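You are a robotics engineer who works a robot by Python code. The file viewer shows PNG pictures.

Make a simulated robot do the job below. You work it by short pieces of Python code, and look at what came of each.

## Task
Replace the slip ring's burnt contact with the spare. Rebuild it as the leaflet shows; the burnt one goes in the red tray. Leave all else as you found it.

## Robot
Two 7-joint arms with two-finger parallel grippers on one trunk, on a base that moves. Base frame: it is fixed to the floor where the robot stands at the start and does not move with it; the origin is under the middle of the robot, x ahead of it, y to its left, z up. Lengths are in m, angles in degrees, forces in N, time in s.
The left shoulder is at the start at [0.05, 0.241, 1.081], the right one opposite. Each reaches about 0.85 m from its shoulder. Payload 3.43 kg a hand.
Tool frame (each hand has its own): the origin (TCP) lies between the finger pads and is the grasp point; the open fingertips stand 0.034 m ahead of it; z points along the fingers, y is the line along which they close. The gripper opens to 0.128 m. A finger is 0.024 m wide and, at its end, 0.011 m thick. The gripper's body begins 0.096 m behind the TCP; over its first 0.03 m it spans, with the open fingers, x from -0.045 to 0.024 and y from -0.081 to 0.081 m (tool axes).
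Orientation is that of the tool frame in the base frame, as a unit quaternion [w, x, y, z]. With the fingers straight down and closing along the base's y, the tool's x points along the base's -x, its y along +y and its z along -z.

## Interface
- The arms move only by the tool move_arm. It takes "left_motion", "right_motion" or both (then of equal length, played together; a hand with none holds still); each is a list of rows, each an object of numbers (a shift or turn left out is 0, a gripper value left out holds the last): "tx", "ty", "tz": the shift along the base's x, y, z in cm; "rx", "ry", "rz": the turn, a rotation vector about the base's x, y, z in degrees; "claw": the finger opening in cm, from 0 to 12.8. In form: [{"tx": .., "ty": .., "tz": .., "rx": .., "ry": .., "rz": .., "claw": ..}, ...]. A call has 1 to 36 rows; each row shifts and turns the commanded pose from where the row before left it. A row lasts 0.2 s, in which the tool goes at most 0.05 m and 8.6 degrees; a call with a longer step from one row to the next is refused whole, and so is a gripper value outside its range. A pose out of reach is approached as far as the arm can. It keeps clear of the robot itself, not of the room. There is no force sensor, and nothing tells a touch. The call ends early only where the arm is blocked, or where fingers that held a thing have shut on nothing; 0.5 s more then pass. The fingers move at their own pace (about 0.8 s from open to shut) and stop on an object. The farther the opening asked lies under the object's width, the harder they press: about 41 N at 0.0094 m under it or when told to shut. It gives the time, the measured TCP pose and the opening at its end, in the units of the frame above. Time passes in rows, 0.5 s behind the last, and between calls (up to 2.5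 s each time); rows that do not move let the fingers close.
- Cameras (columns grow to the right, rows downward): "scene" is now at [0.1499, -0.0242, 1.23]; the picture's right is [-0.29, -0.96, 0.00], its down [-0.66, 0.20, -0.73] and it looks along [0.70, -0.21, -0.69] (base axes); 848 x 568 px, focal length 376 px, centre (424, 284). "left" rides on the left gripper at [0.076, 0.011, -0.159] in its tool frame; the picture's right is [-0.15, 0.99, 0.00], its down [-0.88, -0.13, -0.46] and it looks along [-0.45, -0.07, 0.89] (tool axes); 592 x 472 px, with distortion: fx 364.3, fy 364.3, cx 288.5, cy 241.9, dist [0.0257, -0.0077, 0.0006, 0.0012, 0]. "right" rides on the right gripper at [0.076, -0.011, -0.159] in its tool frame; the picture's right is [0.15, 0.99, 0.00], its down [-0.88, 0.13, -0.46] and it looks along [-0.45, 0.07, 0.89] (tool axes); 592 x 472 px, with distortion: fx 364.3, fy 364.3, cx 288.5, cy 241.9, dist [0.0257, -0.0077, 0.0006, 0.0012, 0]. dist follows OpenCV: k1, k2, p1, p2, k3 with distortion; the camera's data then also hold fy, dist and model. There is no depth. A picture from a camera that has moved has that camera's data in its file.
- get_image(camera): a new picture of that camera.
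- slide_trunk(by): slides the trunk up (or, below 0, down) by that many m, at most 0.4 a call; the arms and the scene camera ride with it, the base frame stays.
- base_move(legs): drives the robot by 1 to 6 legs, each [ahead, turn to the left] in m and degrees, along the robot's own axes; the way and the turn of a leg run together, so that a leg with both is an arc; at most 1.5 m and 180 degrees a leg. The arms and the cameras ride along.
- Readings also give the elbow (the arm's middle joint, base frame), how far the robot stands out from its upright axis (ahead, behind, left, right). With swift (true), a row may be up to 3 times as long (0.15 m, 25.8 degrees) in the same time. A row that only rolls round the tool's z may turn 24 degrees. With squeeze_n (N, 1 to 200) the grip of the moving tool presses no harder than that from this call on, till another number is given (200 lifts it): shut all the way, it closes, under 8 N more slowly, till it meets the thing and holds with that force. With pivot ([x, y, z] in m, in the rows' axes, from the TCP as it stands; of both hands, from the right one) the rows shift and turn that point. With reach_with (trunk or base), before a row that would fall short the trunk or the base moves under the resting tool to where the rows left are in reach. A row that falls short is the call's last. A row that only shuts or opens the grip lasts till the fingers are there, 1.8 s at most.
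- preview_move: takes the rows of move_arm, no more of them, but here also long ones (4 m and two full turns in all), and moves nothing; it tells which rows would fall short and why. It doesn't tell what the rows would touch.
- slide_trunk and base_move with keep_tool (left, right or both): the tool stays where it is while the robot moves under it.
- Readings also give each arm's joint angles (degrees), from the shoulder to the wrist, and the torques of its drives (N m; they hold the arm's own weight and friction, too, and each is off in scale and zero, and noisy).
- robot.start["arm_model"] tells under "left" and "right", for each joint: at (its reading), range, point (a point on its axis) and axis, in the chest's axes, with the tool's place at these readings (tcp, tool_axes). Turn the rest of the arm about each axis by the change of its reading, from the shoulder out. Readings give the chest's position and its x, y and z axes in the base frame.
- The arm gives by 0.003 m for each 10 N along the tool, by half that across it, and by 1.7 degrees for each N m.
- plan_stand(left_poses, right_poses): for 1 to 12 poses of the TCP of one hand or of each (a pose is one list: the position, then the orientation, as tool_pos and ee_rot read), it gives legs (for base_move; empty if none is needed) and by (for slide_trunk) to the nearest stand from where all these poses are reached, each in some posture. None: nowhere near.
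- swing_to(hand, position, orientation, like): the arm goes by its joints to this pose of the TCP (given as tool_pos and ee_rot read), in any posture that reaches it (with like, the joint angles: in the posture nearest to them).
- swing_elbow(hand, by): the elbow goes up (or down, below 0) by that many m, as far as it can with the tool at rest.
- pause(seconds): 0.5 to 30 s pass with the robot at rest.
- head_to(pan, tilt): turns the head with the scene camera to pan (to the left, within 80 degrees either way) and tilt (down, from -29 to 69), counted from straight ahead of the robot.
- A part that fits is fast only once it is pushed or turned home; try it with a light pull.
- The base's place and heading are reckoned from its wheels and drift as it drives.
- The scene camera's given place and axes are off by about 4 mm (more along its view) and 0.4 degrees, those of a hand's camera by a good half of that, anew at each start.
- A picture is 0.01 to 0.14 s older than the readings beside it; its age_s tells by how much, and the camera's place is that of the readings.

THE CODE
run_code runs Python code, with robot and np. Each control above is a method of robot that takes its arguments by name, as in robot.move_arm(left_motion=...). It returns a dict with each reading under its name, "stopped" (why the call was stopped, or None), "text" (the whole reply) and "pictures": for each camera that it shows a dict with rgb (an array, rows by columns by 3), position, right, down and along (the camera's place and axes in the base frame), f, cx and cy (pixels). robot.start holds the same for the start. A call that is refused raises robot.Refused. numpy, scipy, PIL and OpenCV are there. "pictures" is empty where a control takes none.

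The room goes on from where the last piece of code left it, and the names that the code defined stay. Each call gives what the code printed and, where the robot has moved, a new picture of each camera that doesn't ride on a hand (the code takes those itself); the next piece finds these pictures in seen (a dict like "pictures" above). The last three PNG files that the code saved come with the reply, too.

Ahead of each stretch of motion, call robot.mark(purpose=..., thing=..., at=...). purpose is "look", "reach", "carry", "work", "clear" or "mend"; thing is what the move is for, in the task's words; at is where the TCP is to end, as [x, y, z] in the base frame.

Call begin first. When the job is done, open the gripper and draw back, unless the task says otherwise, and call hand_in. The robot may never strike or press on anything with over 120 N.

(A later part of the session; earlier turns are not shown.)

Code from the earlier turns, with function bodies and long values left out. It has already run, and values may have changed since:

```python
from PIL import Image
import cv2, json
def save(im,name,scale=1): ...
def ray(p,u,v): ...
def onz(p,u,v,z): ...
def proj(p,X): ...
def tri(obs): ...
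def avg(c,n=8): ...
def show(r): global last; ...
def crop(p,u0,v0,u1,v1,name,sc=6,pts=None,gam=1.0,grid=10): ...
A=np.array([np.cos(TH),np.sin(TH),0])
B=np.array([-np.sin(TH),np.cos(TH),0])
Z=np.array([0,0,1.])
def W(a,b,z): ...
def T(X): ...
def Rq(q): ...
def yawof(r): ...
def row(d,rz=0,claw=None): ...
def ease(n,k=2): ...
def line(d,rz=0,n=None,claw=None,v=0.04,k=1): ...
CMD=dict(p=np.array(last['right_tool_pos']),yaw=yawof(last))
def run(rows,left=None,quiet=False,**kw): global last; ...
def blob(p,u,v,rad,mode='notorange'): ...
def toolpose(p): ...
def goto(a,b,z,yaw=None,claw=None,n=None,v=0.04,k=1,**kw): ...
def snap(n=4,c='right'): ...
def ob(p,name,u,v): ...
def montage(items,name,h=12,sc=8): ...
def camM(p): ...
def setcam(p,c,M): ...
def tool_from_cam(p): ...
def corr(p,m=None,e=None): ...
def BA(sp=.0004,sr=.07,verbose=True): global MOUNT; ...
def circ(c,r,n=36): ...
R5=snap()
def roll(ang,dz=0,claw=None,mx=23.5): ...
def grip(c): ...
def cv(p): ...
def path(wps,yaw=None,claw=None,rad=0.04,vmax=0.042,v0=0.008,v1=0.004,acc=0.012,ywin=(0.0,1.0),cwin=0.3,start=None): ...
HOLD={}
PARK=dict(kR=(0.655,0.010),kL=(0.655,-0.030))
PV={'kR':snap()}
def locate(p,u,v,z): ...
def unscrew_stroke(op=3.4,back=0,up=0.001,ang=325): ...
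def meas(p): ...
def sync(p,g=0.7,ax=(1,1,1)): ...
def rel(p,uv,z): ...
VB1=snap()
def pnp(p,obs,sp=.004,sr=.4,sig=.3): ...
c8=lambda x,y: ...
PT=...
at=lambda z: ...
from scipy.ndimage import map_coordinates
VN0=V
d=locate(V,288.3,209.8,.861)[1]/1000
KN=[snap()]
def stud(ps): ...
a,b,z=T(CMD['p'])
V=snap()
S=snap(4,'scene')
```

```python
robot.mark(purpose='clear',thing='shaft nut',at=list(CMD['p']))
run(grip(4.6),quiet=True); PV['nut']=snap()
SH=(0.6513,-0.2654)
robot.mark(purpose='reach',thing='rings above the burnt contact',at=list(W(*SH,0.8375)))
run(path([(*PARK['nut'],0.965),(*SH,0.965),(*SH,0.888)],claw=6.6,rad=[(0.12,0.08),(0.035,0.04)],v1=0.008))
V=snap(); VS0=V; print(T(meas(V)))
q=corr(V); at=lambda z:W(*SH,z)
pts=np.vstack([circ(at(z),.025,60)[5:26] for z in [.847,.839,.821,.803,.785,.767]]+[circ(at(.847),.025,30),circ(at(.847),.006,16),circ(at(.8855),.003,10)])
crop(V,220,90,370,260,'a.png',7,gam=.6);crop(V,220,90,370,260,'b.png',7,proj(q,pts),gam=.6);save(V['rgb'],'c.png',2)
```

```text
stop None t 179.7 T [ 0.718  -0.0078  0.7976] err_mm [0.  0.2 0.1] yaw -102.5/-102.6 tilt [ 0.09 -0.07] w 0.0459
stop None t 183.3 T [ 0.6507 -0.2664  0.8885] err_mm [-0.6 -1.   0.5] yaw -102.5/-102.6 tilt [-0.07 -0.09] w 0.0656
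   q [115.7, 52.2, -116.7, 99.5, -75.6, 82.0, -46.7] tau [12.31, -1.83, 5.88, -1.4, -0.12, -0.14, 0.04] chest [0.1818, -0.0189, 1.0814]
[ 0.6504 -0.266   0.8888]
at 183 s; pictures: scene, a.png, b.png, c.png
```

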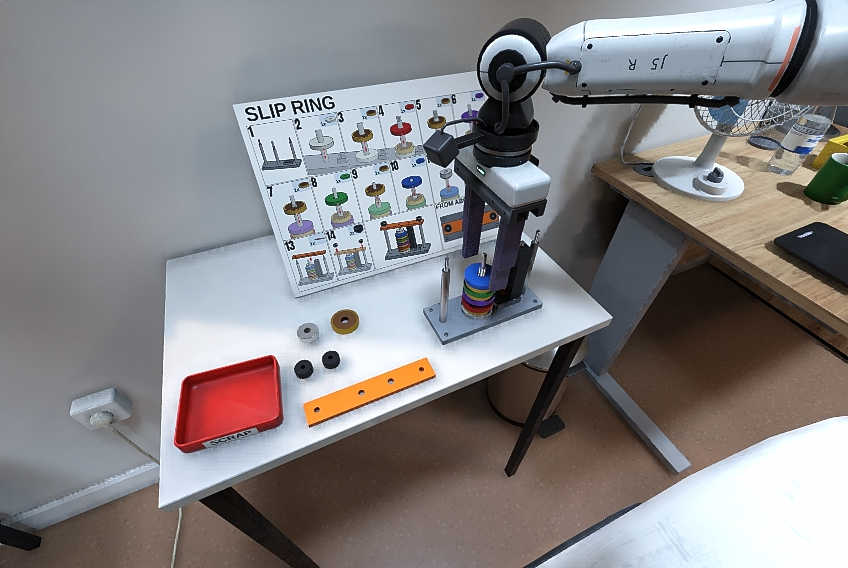

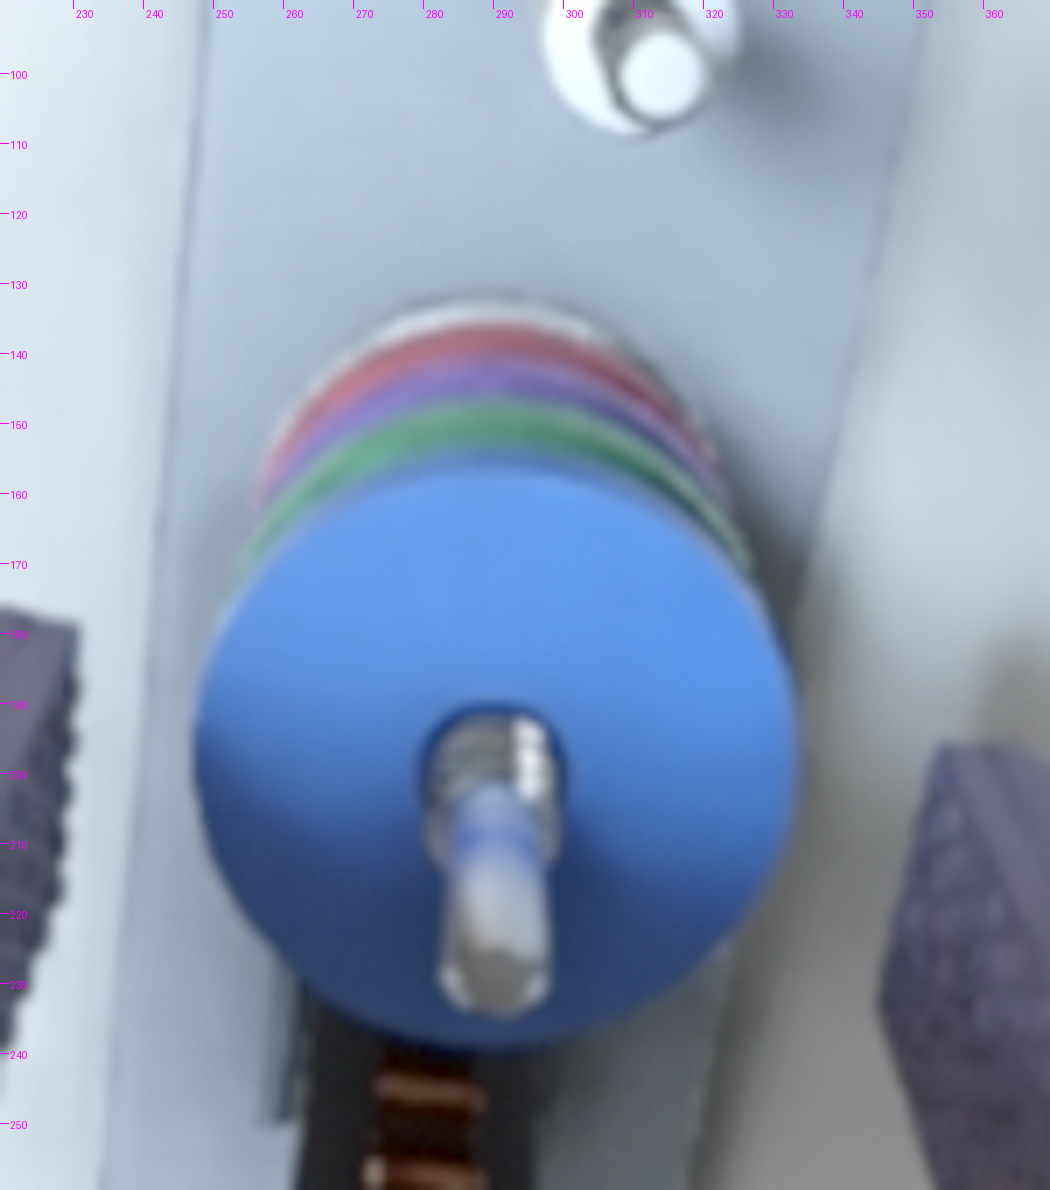

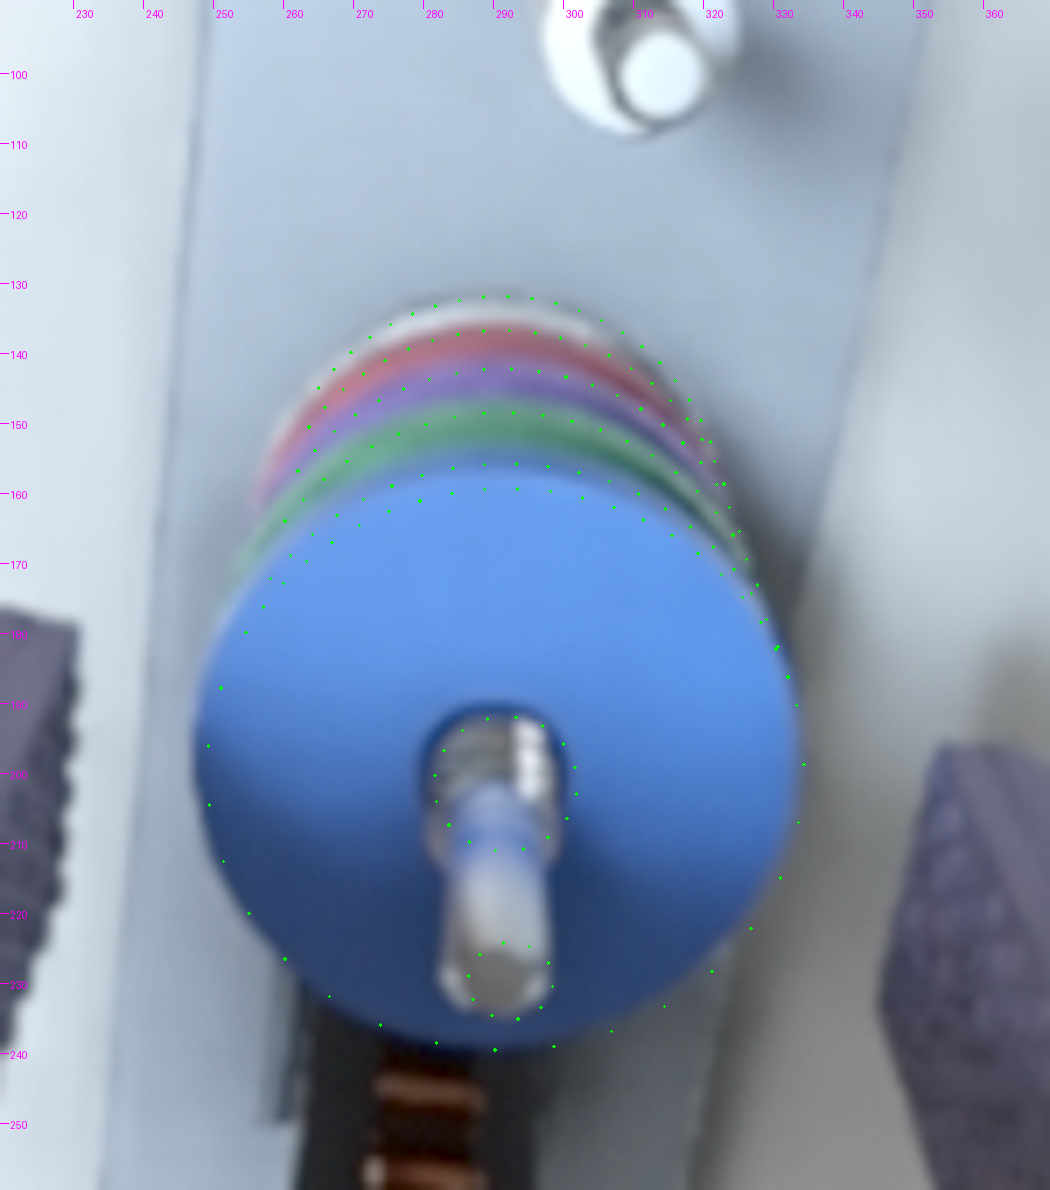

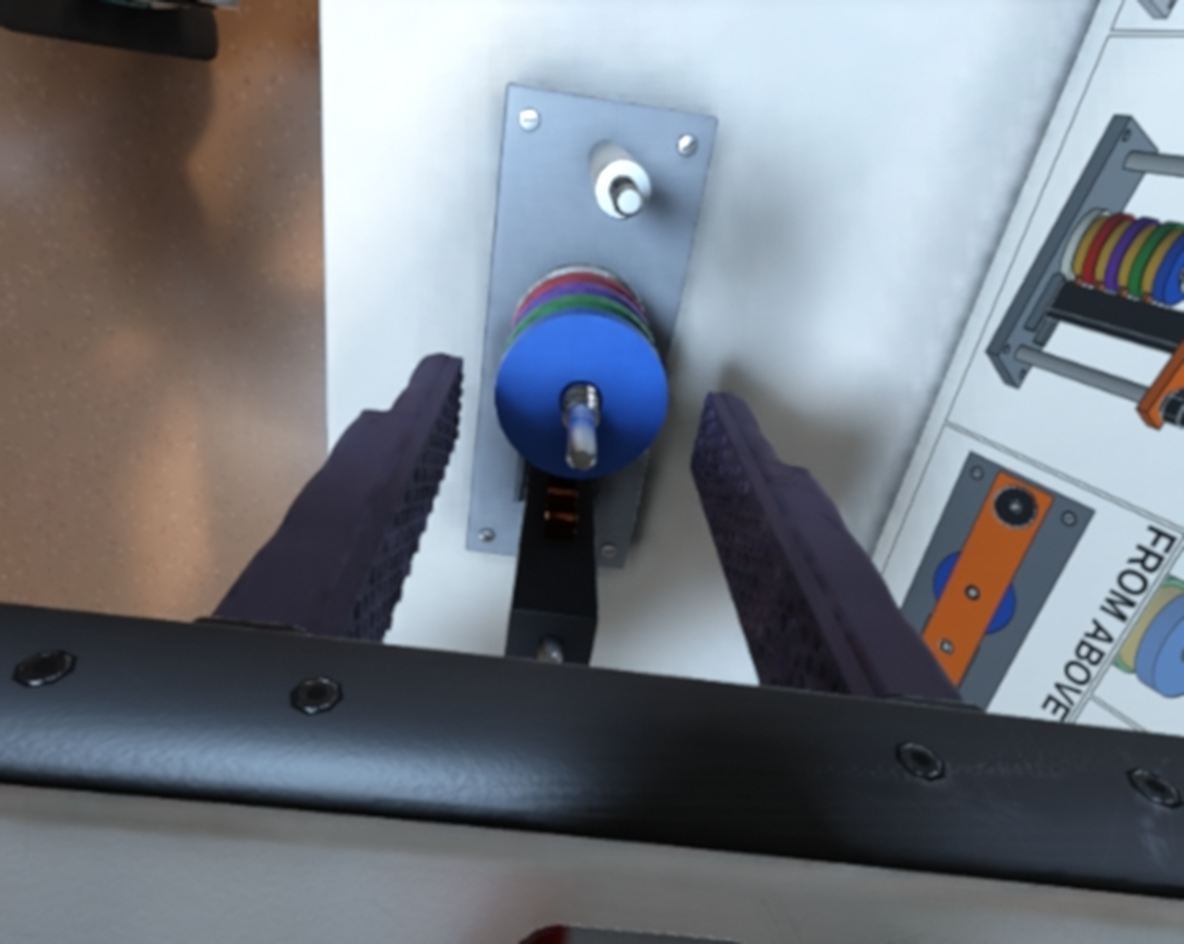

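```python
from scipy.optimize import minimize
def fitcirc(q,c,r,free_r=False,arc=None,rng=0.002,n=72,pw=.5,ax=None):
    """fit a horizontal circle near c to the picture's edges; returns centre, radius"""
    im=np.sqrt(q['rgb'].astype(float)+4); ex,ey=(A,B) if ax is None else ax
    t=np.linspace(0,2*np.pi,n,endpoint=False) if arc is None else np.radians(np.concatenate([np.linspace(a0,a1,n//len(arc)) for a0,a1 in arc]))
    D=np.outer(np.cos(t),ex)+np.outer(np.sin(t),ey); px=np.linalg.norm(c-q['position'])/q['f']*.8
    def sc(x):
        cc=c+ex*x[0]*1e-3+ey*x[1]*1e-3; rr=r+(x[2]*1e-3 if free_r else 0); v=[]
        for s in(-1,1):
            uv=proj(q,cc+D*(rr+s*px)); v.append(np.stack([map_coordinates(im[...,k],[uv[:,1],uv[:,0]],order=1) for k in range(3)],1))
        return -np.mean(np.linalg.norm(v[1]-v[0],axis=1)**pw)
    g=np.arange(-rng*1e3,rng*1e3+.01,.4); x0=min(([i,j]+([0] if free_r else []) for i in g for j in g),key=sc); x0=np.array(x0,float)
    s=minimize(sc,x0,method='Nelder-Mead',options=dict(initial_simplex=np.vstack([x0,x0+.25*np.eye(len(x0))]),xatol=.01,fatol=1e-5))
    return c+ex*s.x[0]*1e-3+ey*s.x[1]*1e-3, r+(s.x[2]*1e-3 if free_r else 0)
def intool(p,X): t,M=tool_from_cam(p); return M.T@(X-t)*1000
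for nm,p,c,r in [('knob',R5,W(.6507,-.354,.8995),.012),('nut',KN[0],W(*SH,.861),.005),('barhole',VB1,W(*SH,.885),.004),('barhole2',VB1,W(.651,-.3078,.885),.004)]:
    X,rr=fitcirc(corr(p),c,r,True); print(nm,intool(p,X),rr)
FR=dict(kL=.0025,hFL=.0037,hBL=.0037,hFR=.0037,hBR=.0037,shaft=.0035,pL=.006)
PT['pL']=W(0.6524,-0.204,0.879)
items=[]
for p in [VS0,VN0]:
    q=corr(p)
    for n in FR:
        X,rr=fitcirc(q,PT[n],FR[n],True); print(n,T(X),round(rr*1000,2),intool(p,X)); items.append((p,proj(q,X)))
    X,rr=fitcirc(q,W(*SH,.847),.025,True); print('blue',T(X),rr,intool(p,X))
montage(items,'a.png')
```

```text
knob [-1.8219  0.4159 23.708 ] 0.01210583867938171
nut [ 0.1554  0.1668 23.055 ] 0.005258673747013399
barhole [14.266  -0.3123 24.6519] 0.0037589881948824227
barhole2 [-29.0169  -0.5225  24.4994] 0.0038333404263977597
kL [ 0.6506 -0.2038  0.8985] 2.14 [61.8455  0.0867 -9.4948]
hFL [ 0.6234 -0.1958  0.769 ] 3.55 [ 69.881  -26.949  120.0436]
hBL [ 0.6784 -0.196   0.769 ] 3.34 [ 70.049   28.0049 119.9345]
hFR [ 0.6219 -0.3622  0.769 ] 3.8 [-96.5634 -27.2677 120.3685]
hBR [ 0.6771 -0.3636  0.769 ] 3.34 [-97.5189  27.9779 120.2609]
shaft [ 0.6501 -0.2642  0.8855] 4.16 [ 1.4665 -0.0313  3.6231]
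pL [ 0.6506 -0.2036  0.879 ] 5.92 [62.0664  0.0401 10.005 ]
blue [ 0.6504 -0.2645  0.847 ] 0.025470471450334993 [ 1.2558  0.4371 42.1228]
kL [ 0.6506 -0.2022  0.8985] 2.58 [61.6318 -1.9019 -5.551 ]
hFL [ 0.6247 -0.1961  0.769 ] 3.71 [ 67.9497 -27.7619 123.9411]
hBL [ 0.6798 -0.1962  0.769 ] 3.39 [ 68.3164  27.3269 123.9078]
hFR [ 0.624  -0.3625  0.769 ] 3.4 [-98.4732 -27.0669 124.5667]
hBR [ 0.6783 -0.3629  0.769 ] 2.56 [-98.3387  27.2588 124.5347]
shaft [ 0.6515 -0.2671  0.8855] 3.76 [-3.2374 -0.4268  7.6922]
pL [ 0.6517 -0.2037  0.879 ] 5.72 [60.2108 -0.7684 13.9538]
blue [ 0.6523 -0.263   0.847 ] 0.02447657521927528 [ 0.9707  0.3749 46.1762]
at 183 s; pictures: a.png
```

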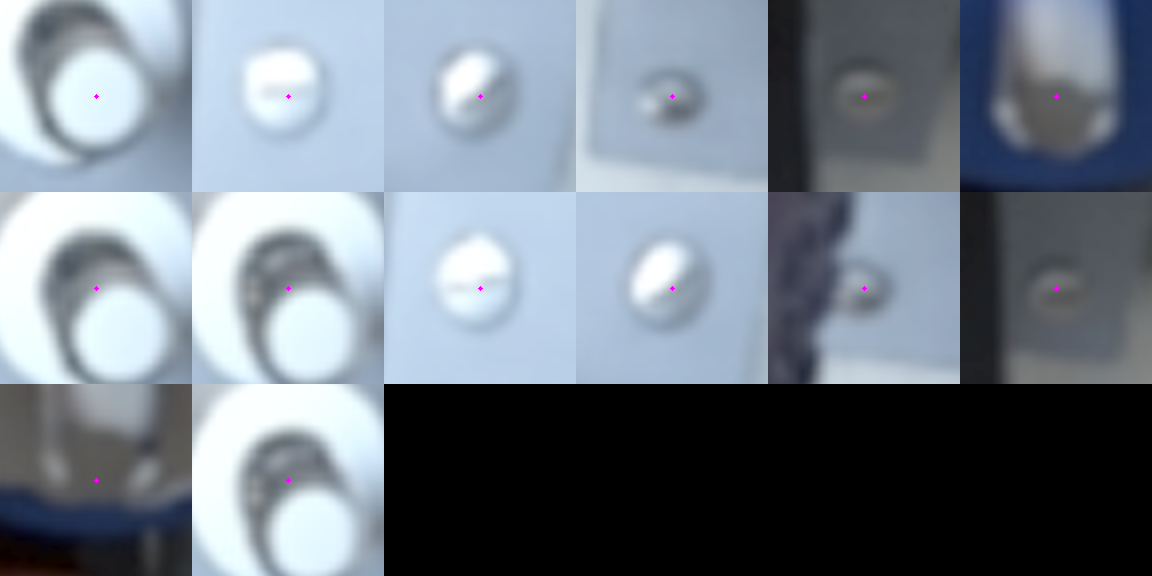

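```python
SOFF=W(-0.0005,-0.0611,0)
def shaft_in(p):
    q=corr(p); X,rr=fitcirc(q,PT['pL'],.0059,False,rng=.003); return X+SOFF
def axis_err(p,z):
    X=shaft_in(p); X[2]=z; t,M=tool_from_cam(p); ax=t+M[:,2]*(z-t[2])/M[2,2]; return X-ax
e=axis_err(V,.85); print(T(e)*1000)
sync(V,.7)
run(line(e+Z*(0.8375-CMD['p'][2]),n=4,claw=6.0))
V=snap(); VS1=V; e=axis_err(V,.825); print(T(e)*1000,T(meas(V)))
S=snap(4,'scene'); crop(S,430,230,550,340,'c.png',9,gam=.6); crop(V,190,70,400,335,'a.png',4,proj(corr(V),circ(shaft_in(V)-SOFF,.0059,16)),gam=.6)
```

```text
[0.0532 1.0089 0.    ]
sync [-0.902  -0.6334  0.813 ]
stop None t 184.4 T [ 0.6514 -0.2653  0.8369] err_mm [ 0.7 -0.4 -0.6] yaw -102.5/-102.6 tilt [-0.07 -0.09] w 0.0599
   q [109.8, 51.9, -118.2, 100.0, -79.9, 76.2, -45.6] tau [12.74, -0.98, 5.99, -1.3, -0.15, -0.17, 0.02] chest [0.1818, -0.0189, 1.0814]
[ 0.1593 -0.5991  0.    ] [ 0.6514 -0.2648  0.8374]
at 184 s; pictures: scene, c.png, a.png
```

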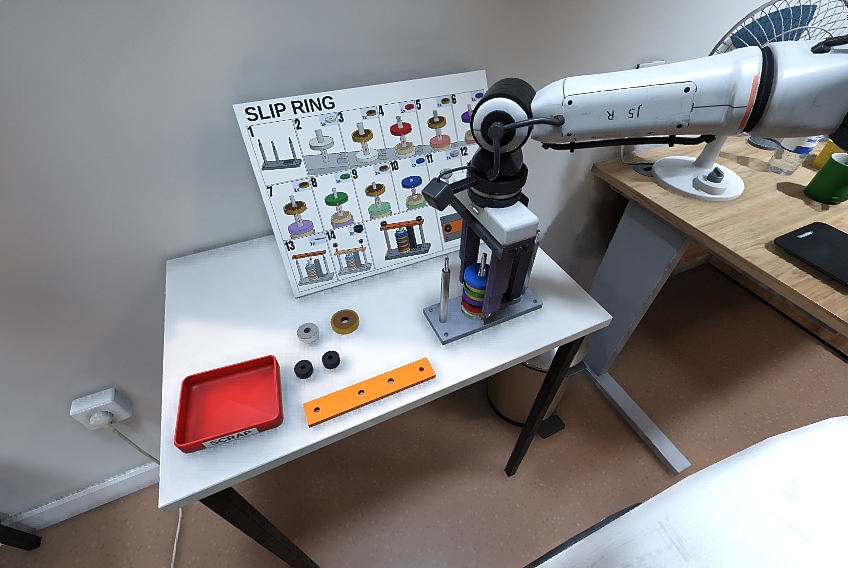

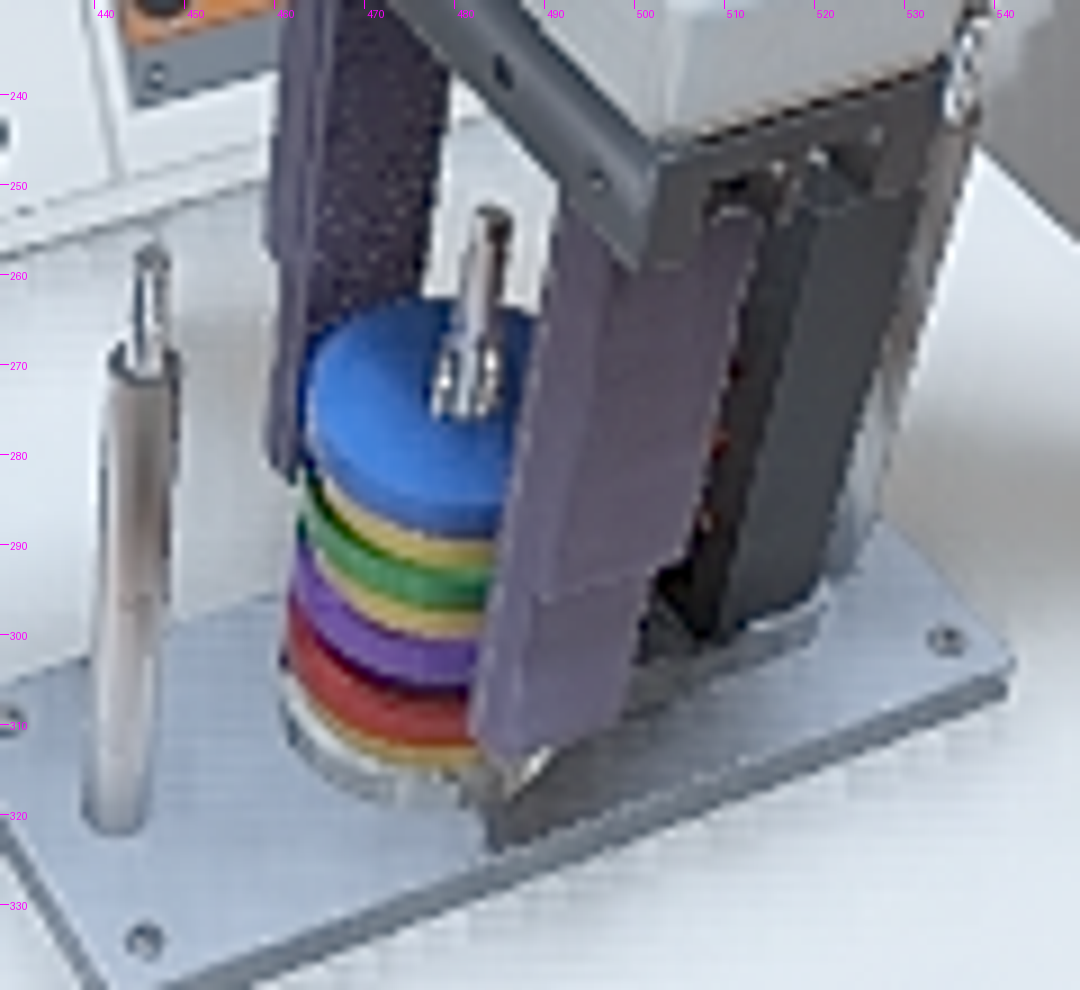

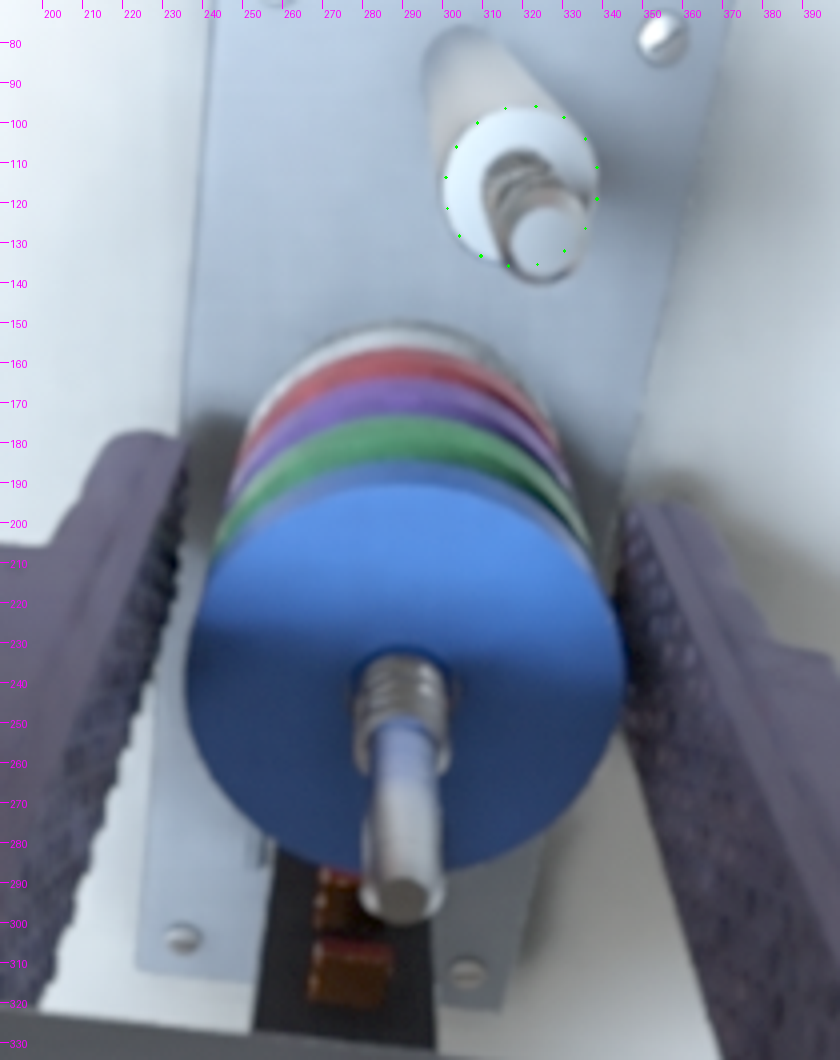

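```python
run(grip(0),squeeze_n=30); VS2=snap()
robot.mark(purpose='carry',thing='rings above the burnt contact',at=list(W(0.668,-0.122,0.7945)))
run([row([0,0,d]) for d in [.002,.005,.007,.007,.004]])
V=snap(); VS3=V; print(T(axis_err(VS2,.825))*1000,T(axis_err(V,.85))*1000,T(meas(V)))
S=snap(4,'scene'); crop(S,430,230,550,340,'c.png',9,gam=.6); crop(VS2,190,70,400,335,'a.png',4,gam=.6);crop(V,190,70,400,335,'b.png',4,gam=.6)
```

```text
stop None t 185.8 T [ 0.6515 -0.2648  0.8368] err_mm [ 0.8  0.  -0.7] yaw -102.5/-102.6 tilt [-0.23 -0.1 ] w 0.05
   q [109.8, 51.8, -118.1, 99.9, -79.9, 76.2, -45.5] tau [12.81, -1.74, 6.08, -1.31, -0.05, -0.06, -0.01] chest [0.1818, -0.0189, 1.0814]
stop None t 187.1 T [ 0.6511 -0.2663  0.862 ] err_mm [ 0.4 -1.4 -0.5] yaw -102.5/-102.6 tilt [-0.07 -0.09] w 0.05
   q [113.3, 51.9, -118.0, 100.0, -77.5, 78.8, -46.1] tau [13.79, -2.01, 6.65, -1.8, 0.04, -0.01, -0.04] chest [0.1803, -0.0187, 1.0815]
[ 0.0438 -1.1824  0.    ] [ 0.181  -1.0148  0.    ] [ 0.6509 -0.2647  0.8628]
at 187 s; pictures: scene, c.png, a.png, b.png
```

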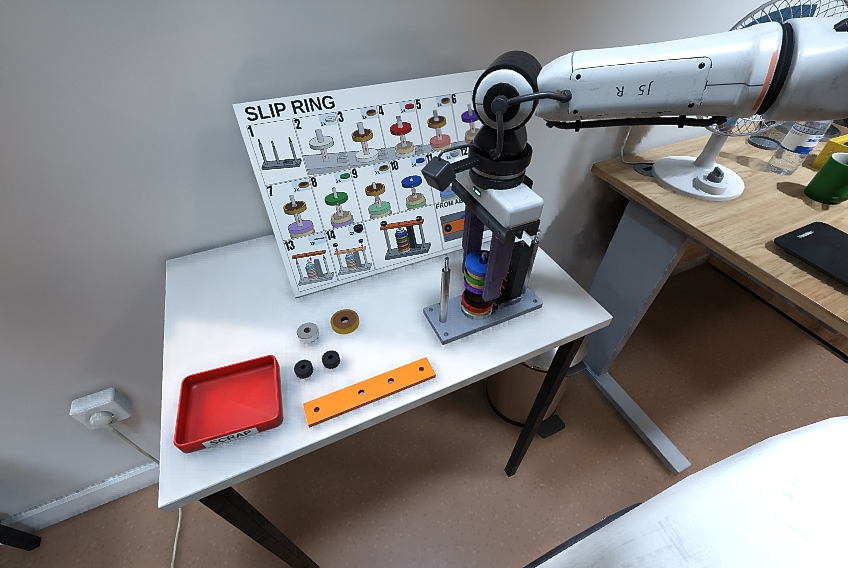

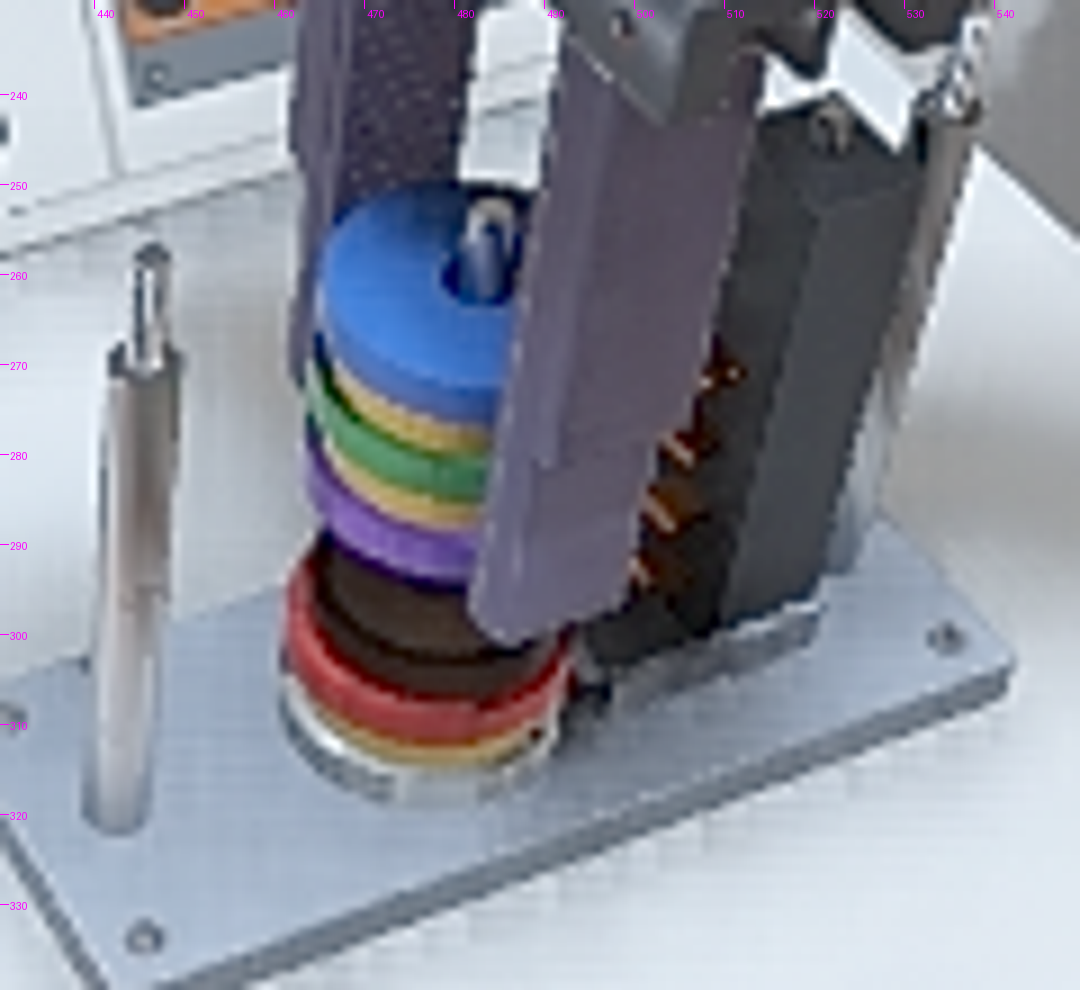

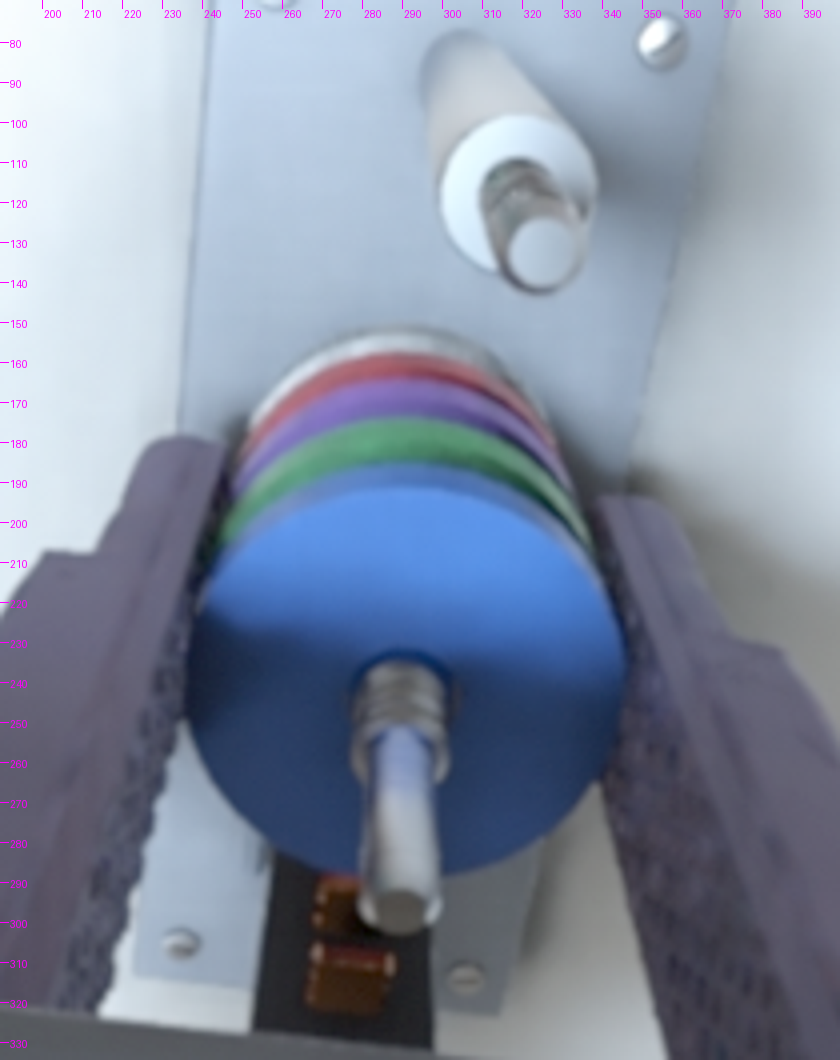

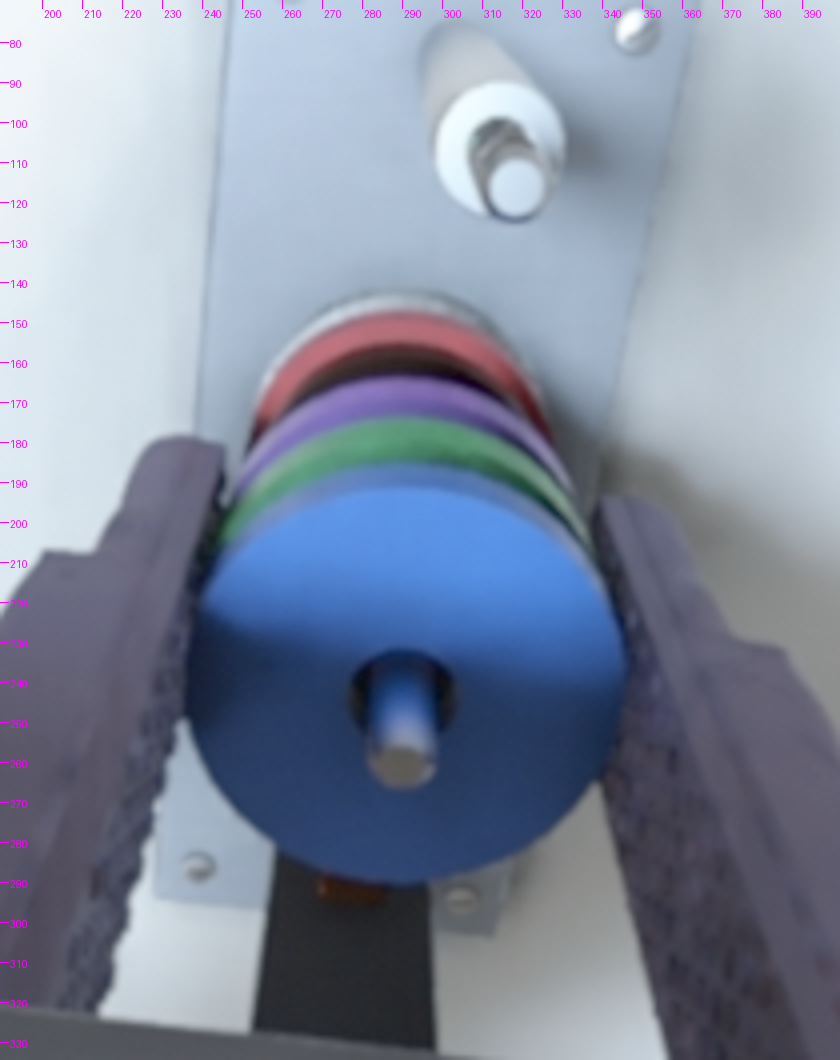

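```python
PARK['pack']=(0.668,-0.122)
a,b,z=T(CMD['p'])
rows=path([(a,b,0.958),(*PARK['pack'],0.958),(*PARK['pack'],0.7945)],rad=[(0.025,0.04),(0.045,0.06)],vmax=0.022,acc=0.005,v0=0.008,v1=0.003)
print(len(rows)); run(rows)
V=snap(); VS4=V; print(T(meas(V)))
S=snap(4,'scene'); crop(S,340,230,550,400,'c.png',6,gam=.6); crop(V,190,70,400,335,'b.png',4,gam=.6)
```

```text
22
stop None t 191.9 T [ 0.6691 -0.1226  0.7935] err_mm [ 1.1 -0.6 -1. ] yaw -102.3/-102.6 tilt [-0.02  0.16] w 0.05
   q [103.5, 28.7, -118.1, 92.5, -78.1, 68.3, -30.8] tau [15.78, 0.15, 5.73, -1.12, -0.01, -0.2, 0.04] chest [0.1803, -0.0187, 1.081]
[ 0.6683 -0.1226  0.7939]
at 192 s; pictures: scene, c.png, b.png
```

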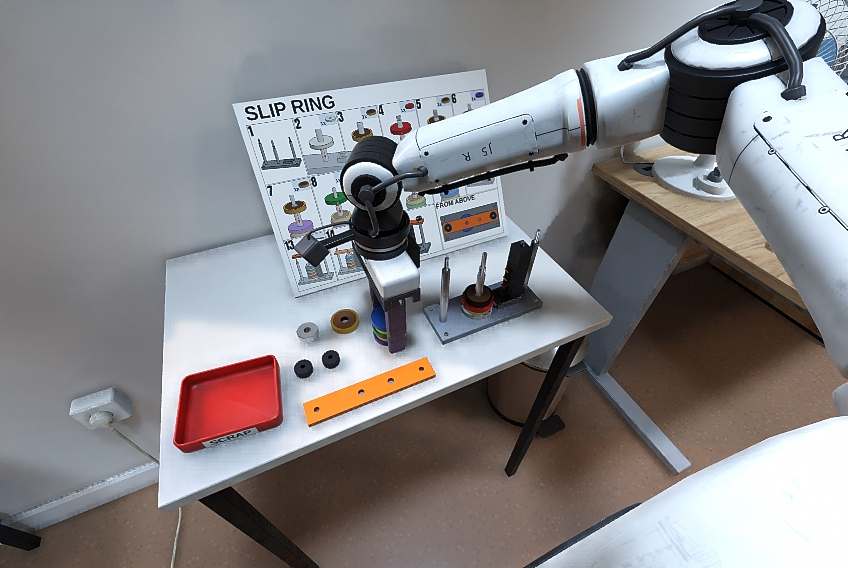

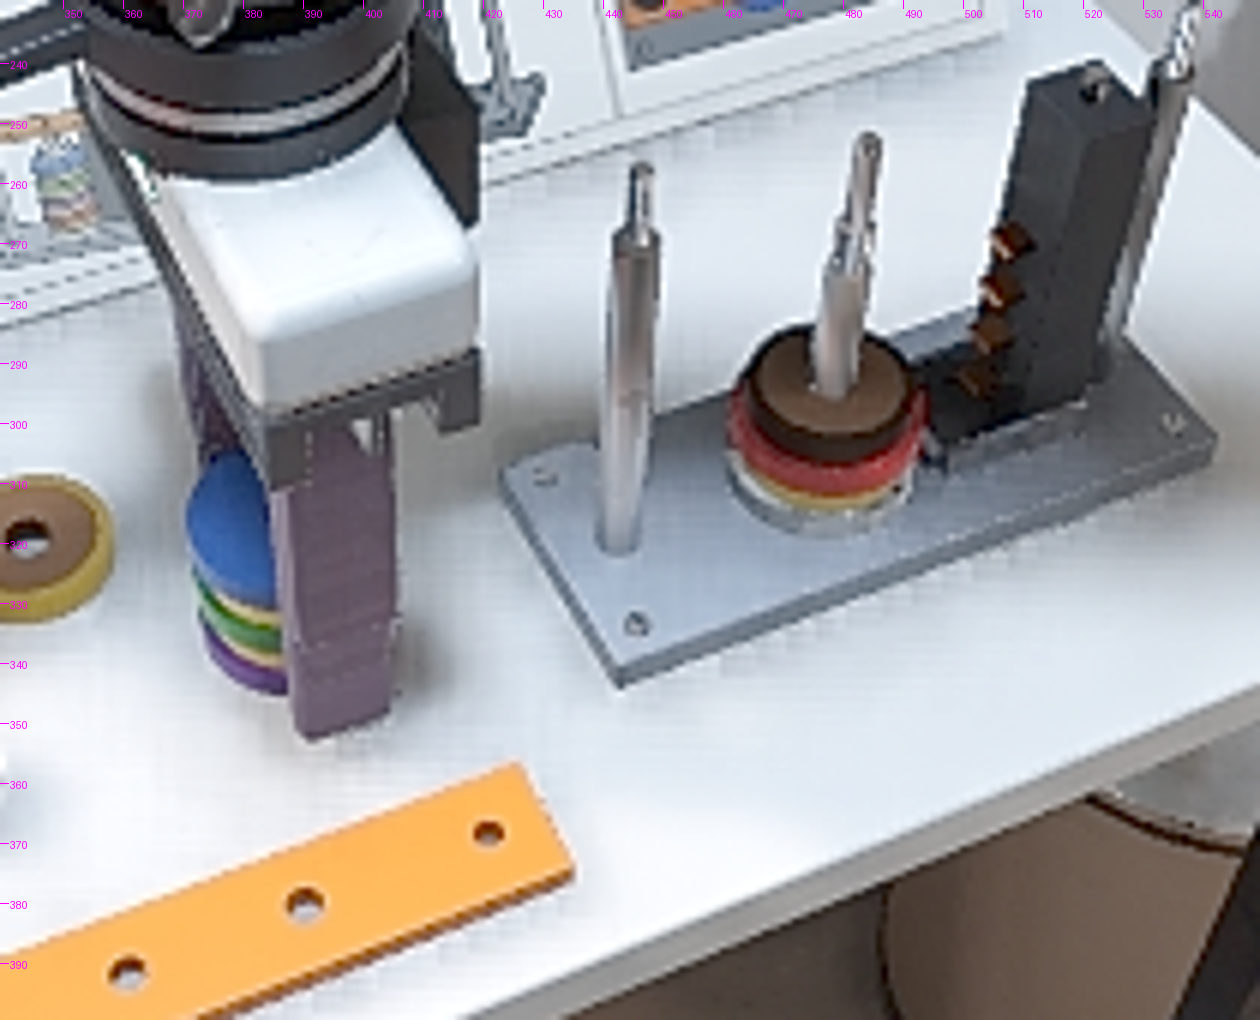

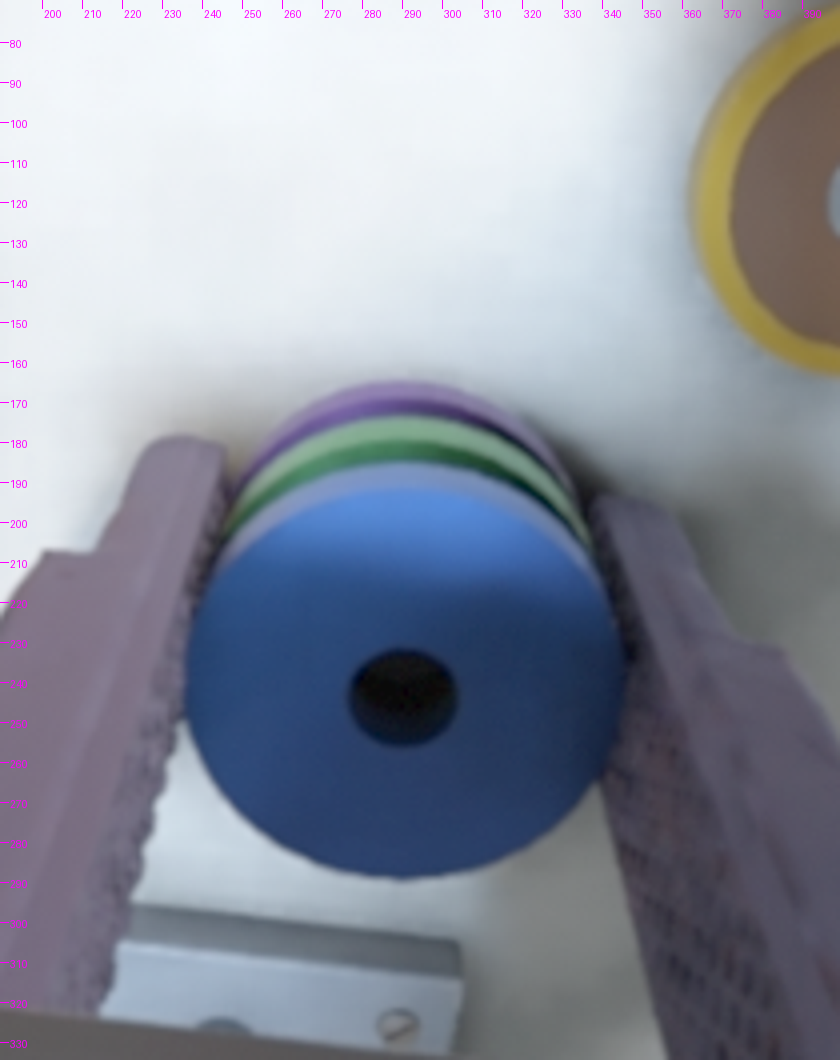

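```python
run(line([0,0,-0.0007],n=1),quiet=False)
robot.mark(purpose='clear',thing='rings above the burnt contact',at=list(CMD['p']))
run(grip(6.2)); PV['pack']=snap()
robot.mark(purpose='reach',thing='burnt contact',at=list(W(*SH,0.829)))
run(path([(*PARK['pack'],0.955),(0.651,-0.2655,0.955),(0.651,-0.2655,0.840)],claw=5.4,cwin=.55,rad=[(0.06,0.05),(0.05,0.05)],v0=.012,v1=0.008))
V=snap(); VU0=V; e=axis_err(V,.80); print(T(e)*1000,T(meas(V)))
X,rr=fitcirc(corr(V),W(*SH,.803),.021,True); print(T(X),rr,intool(V,X))
X2,rr=fitcirc(corr(V),W(*SH,.803),.0175,True); print(T(X2),rr,intool(V,X2))
S=snap(4,'scene'); crop(S,340,230,550,400,'c.png',6,gam=.6); crop(V,190,70,400,335,'b.png',4,proj(corr(V),circ(X2,rr)),gam=.6);crop(PV['pack'],190,70,400,335,'a.png',4,gam=.6)
```

```text
stop None t 192.2 T [ 0.6691 -0.1225  0.7935] err_mm [ 1.1 -0.5 -0.3] yaw -102.3/-102.6 tilt [-0.02  0.16] w 0.05
   q [103.5, 28.7, -118.1, 92.5, -78.1, 68.3, -30.8] tau [14.71, -0.27, 5.84, -1.96, -0.08, -0.17, -0.05] chest [0.1803, -0.0187, 1.081]
stop None t 193.2 T [ 0.6691 -0.1222  0.7934] err_mm [ 1.1 -0.2 -0.4] yaw -102.3/-102.6 tilt [-0.02  0.16] w 0.0618
   q [103.5, 28.6, -118.1, 92.5, -78.2, 68.3, -30.7] tau [13.8, 0.3, 4.81, -1.17, -0.07, -0.06, -0.01] chest [0.1801, -0.0186, 1.081]
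stop None t 196.2 T [ 0.6532 -0.2667  0.8389] err_mm [ 2.2 -1.2 -1.1] yaw -102.3/-102.6 tilt [-0.06 -0.25] w 0.0536
   q [110.3, 52.0, -118.3, 99.9, -79.7, 76.4, -45.8] tau [12.72, -1.65, 6.02, -1.31, -0.09, -0.15, 0.03] chest [0.1803, -0.0187, 1.0819]
[-0.337   0.5719  0.    ] [ 0.6524 -0.2662  0.8393]
[ 0.6532 -0.2663  0.803 ] 0.020688167220775013 [-0.4365  1.6776 36.7789]
[ 0.6514 -0.2656  0.803 ] 0.01910418222220201 [ 0.26   -0.1617 36.7808]
at 196 s; pictures: scene, c.png, b.png, a.png
```

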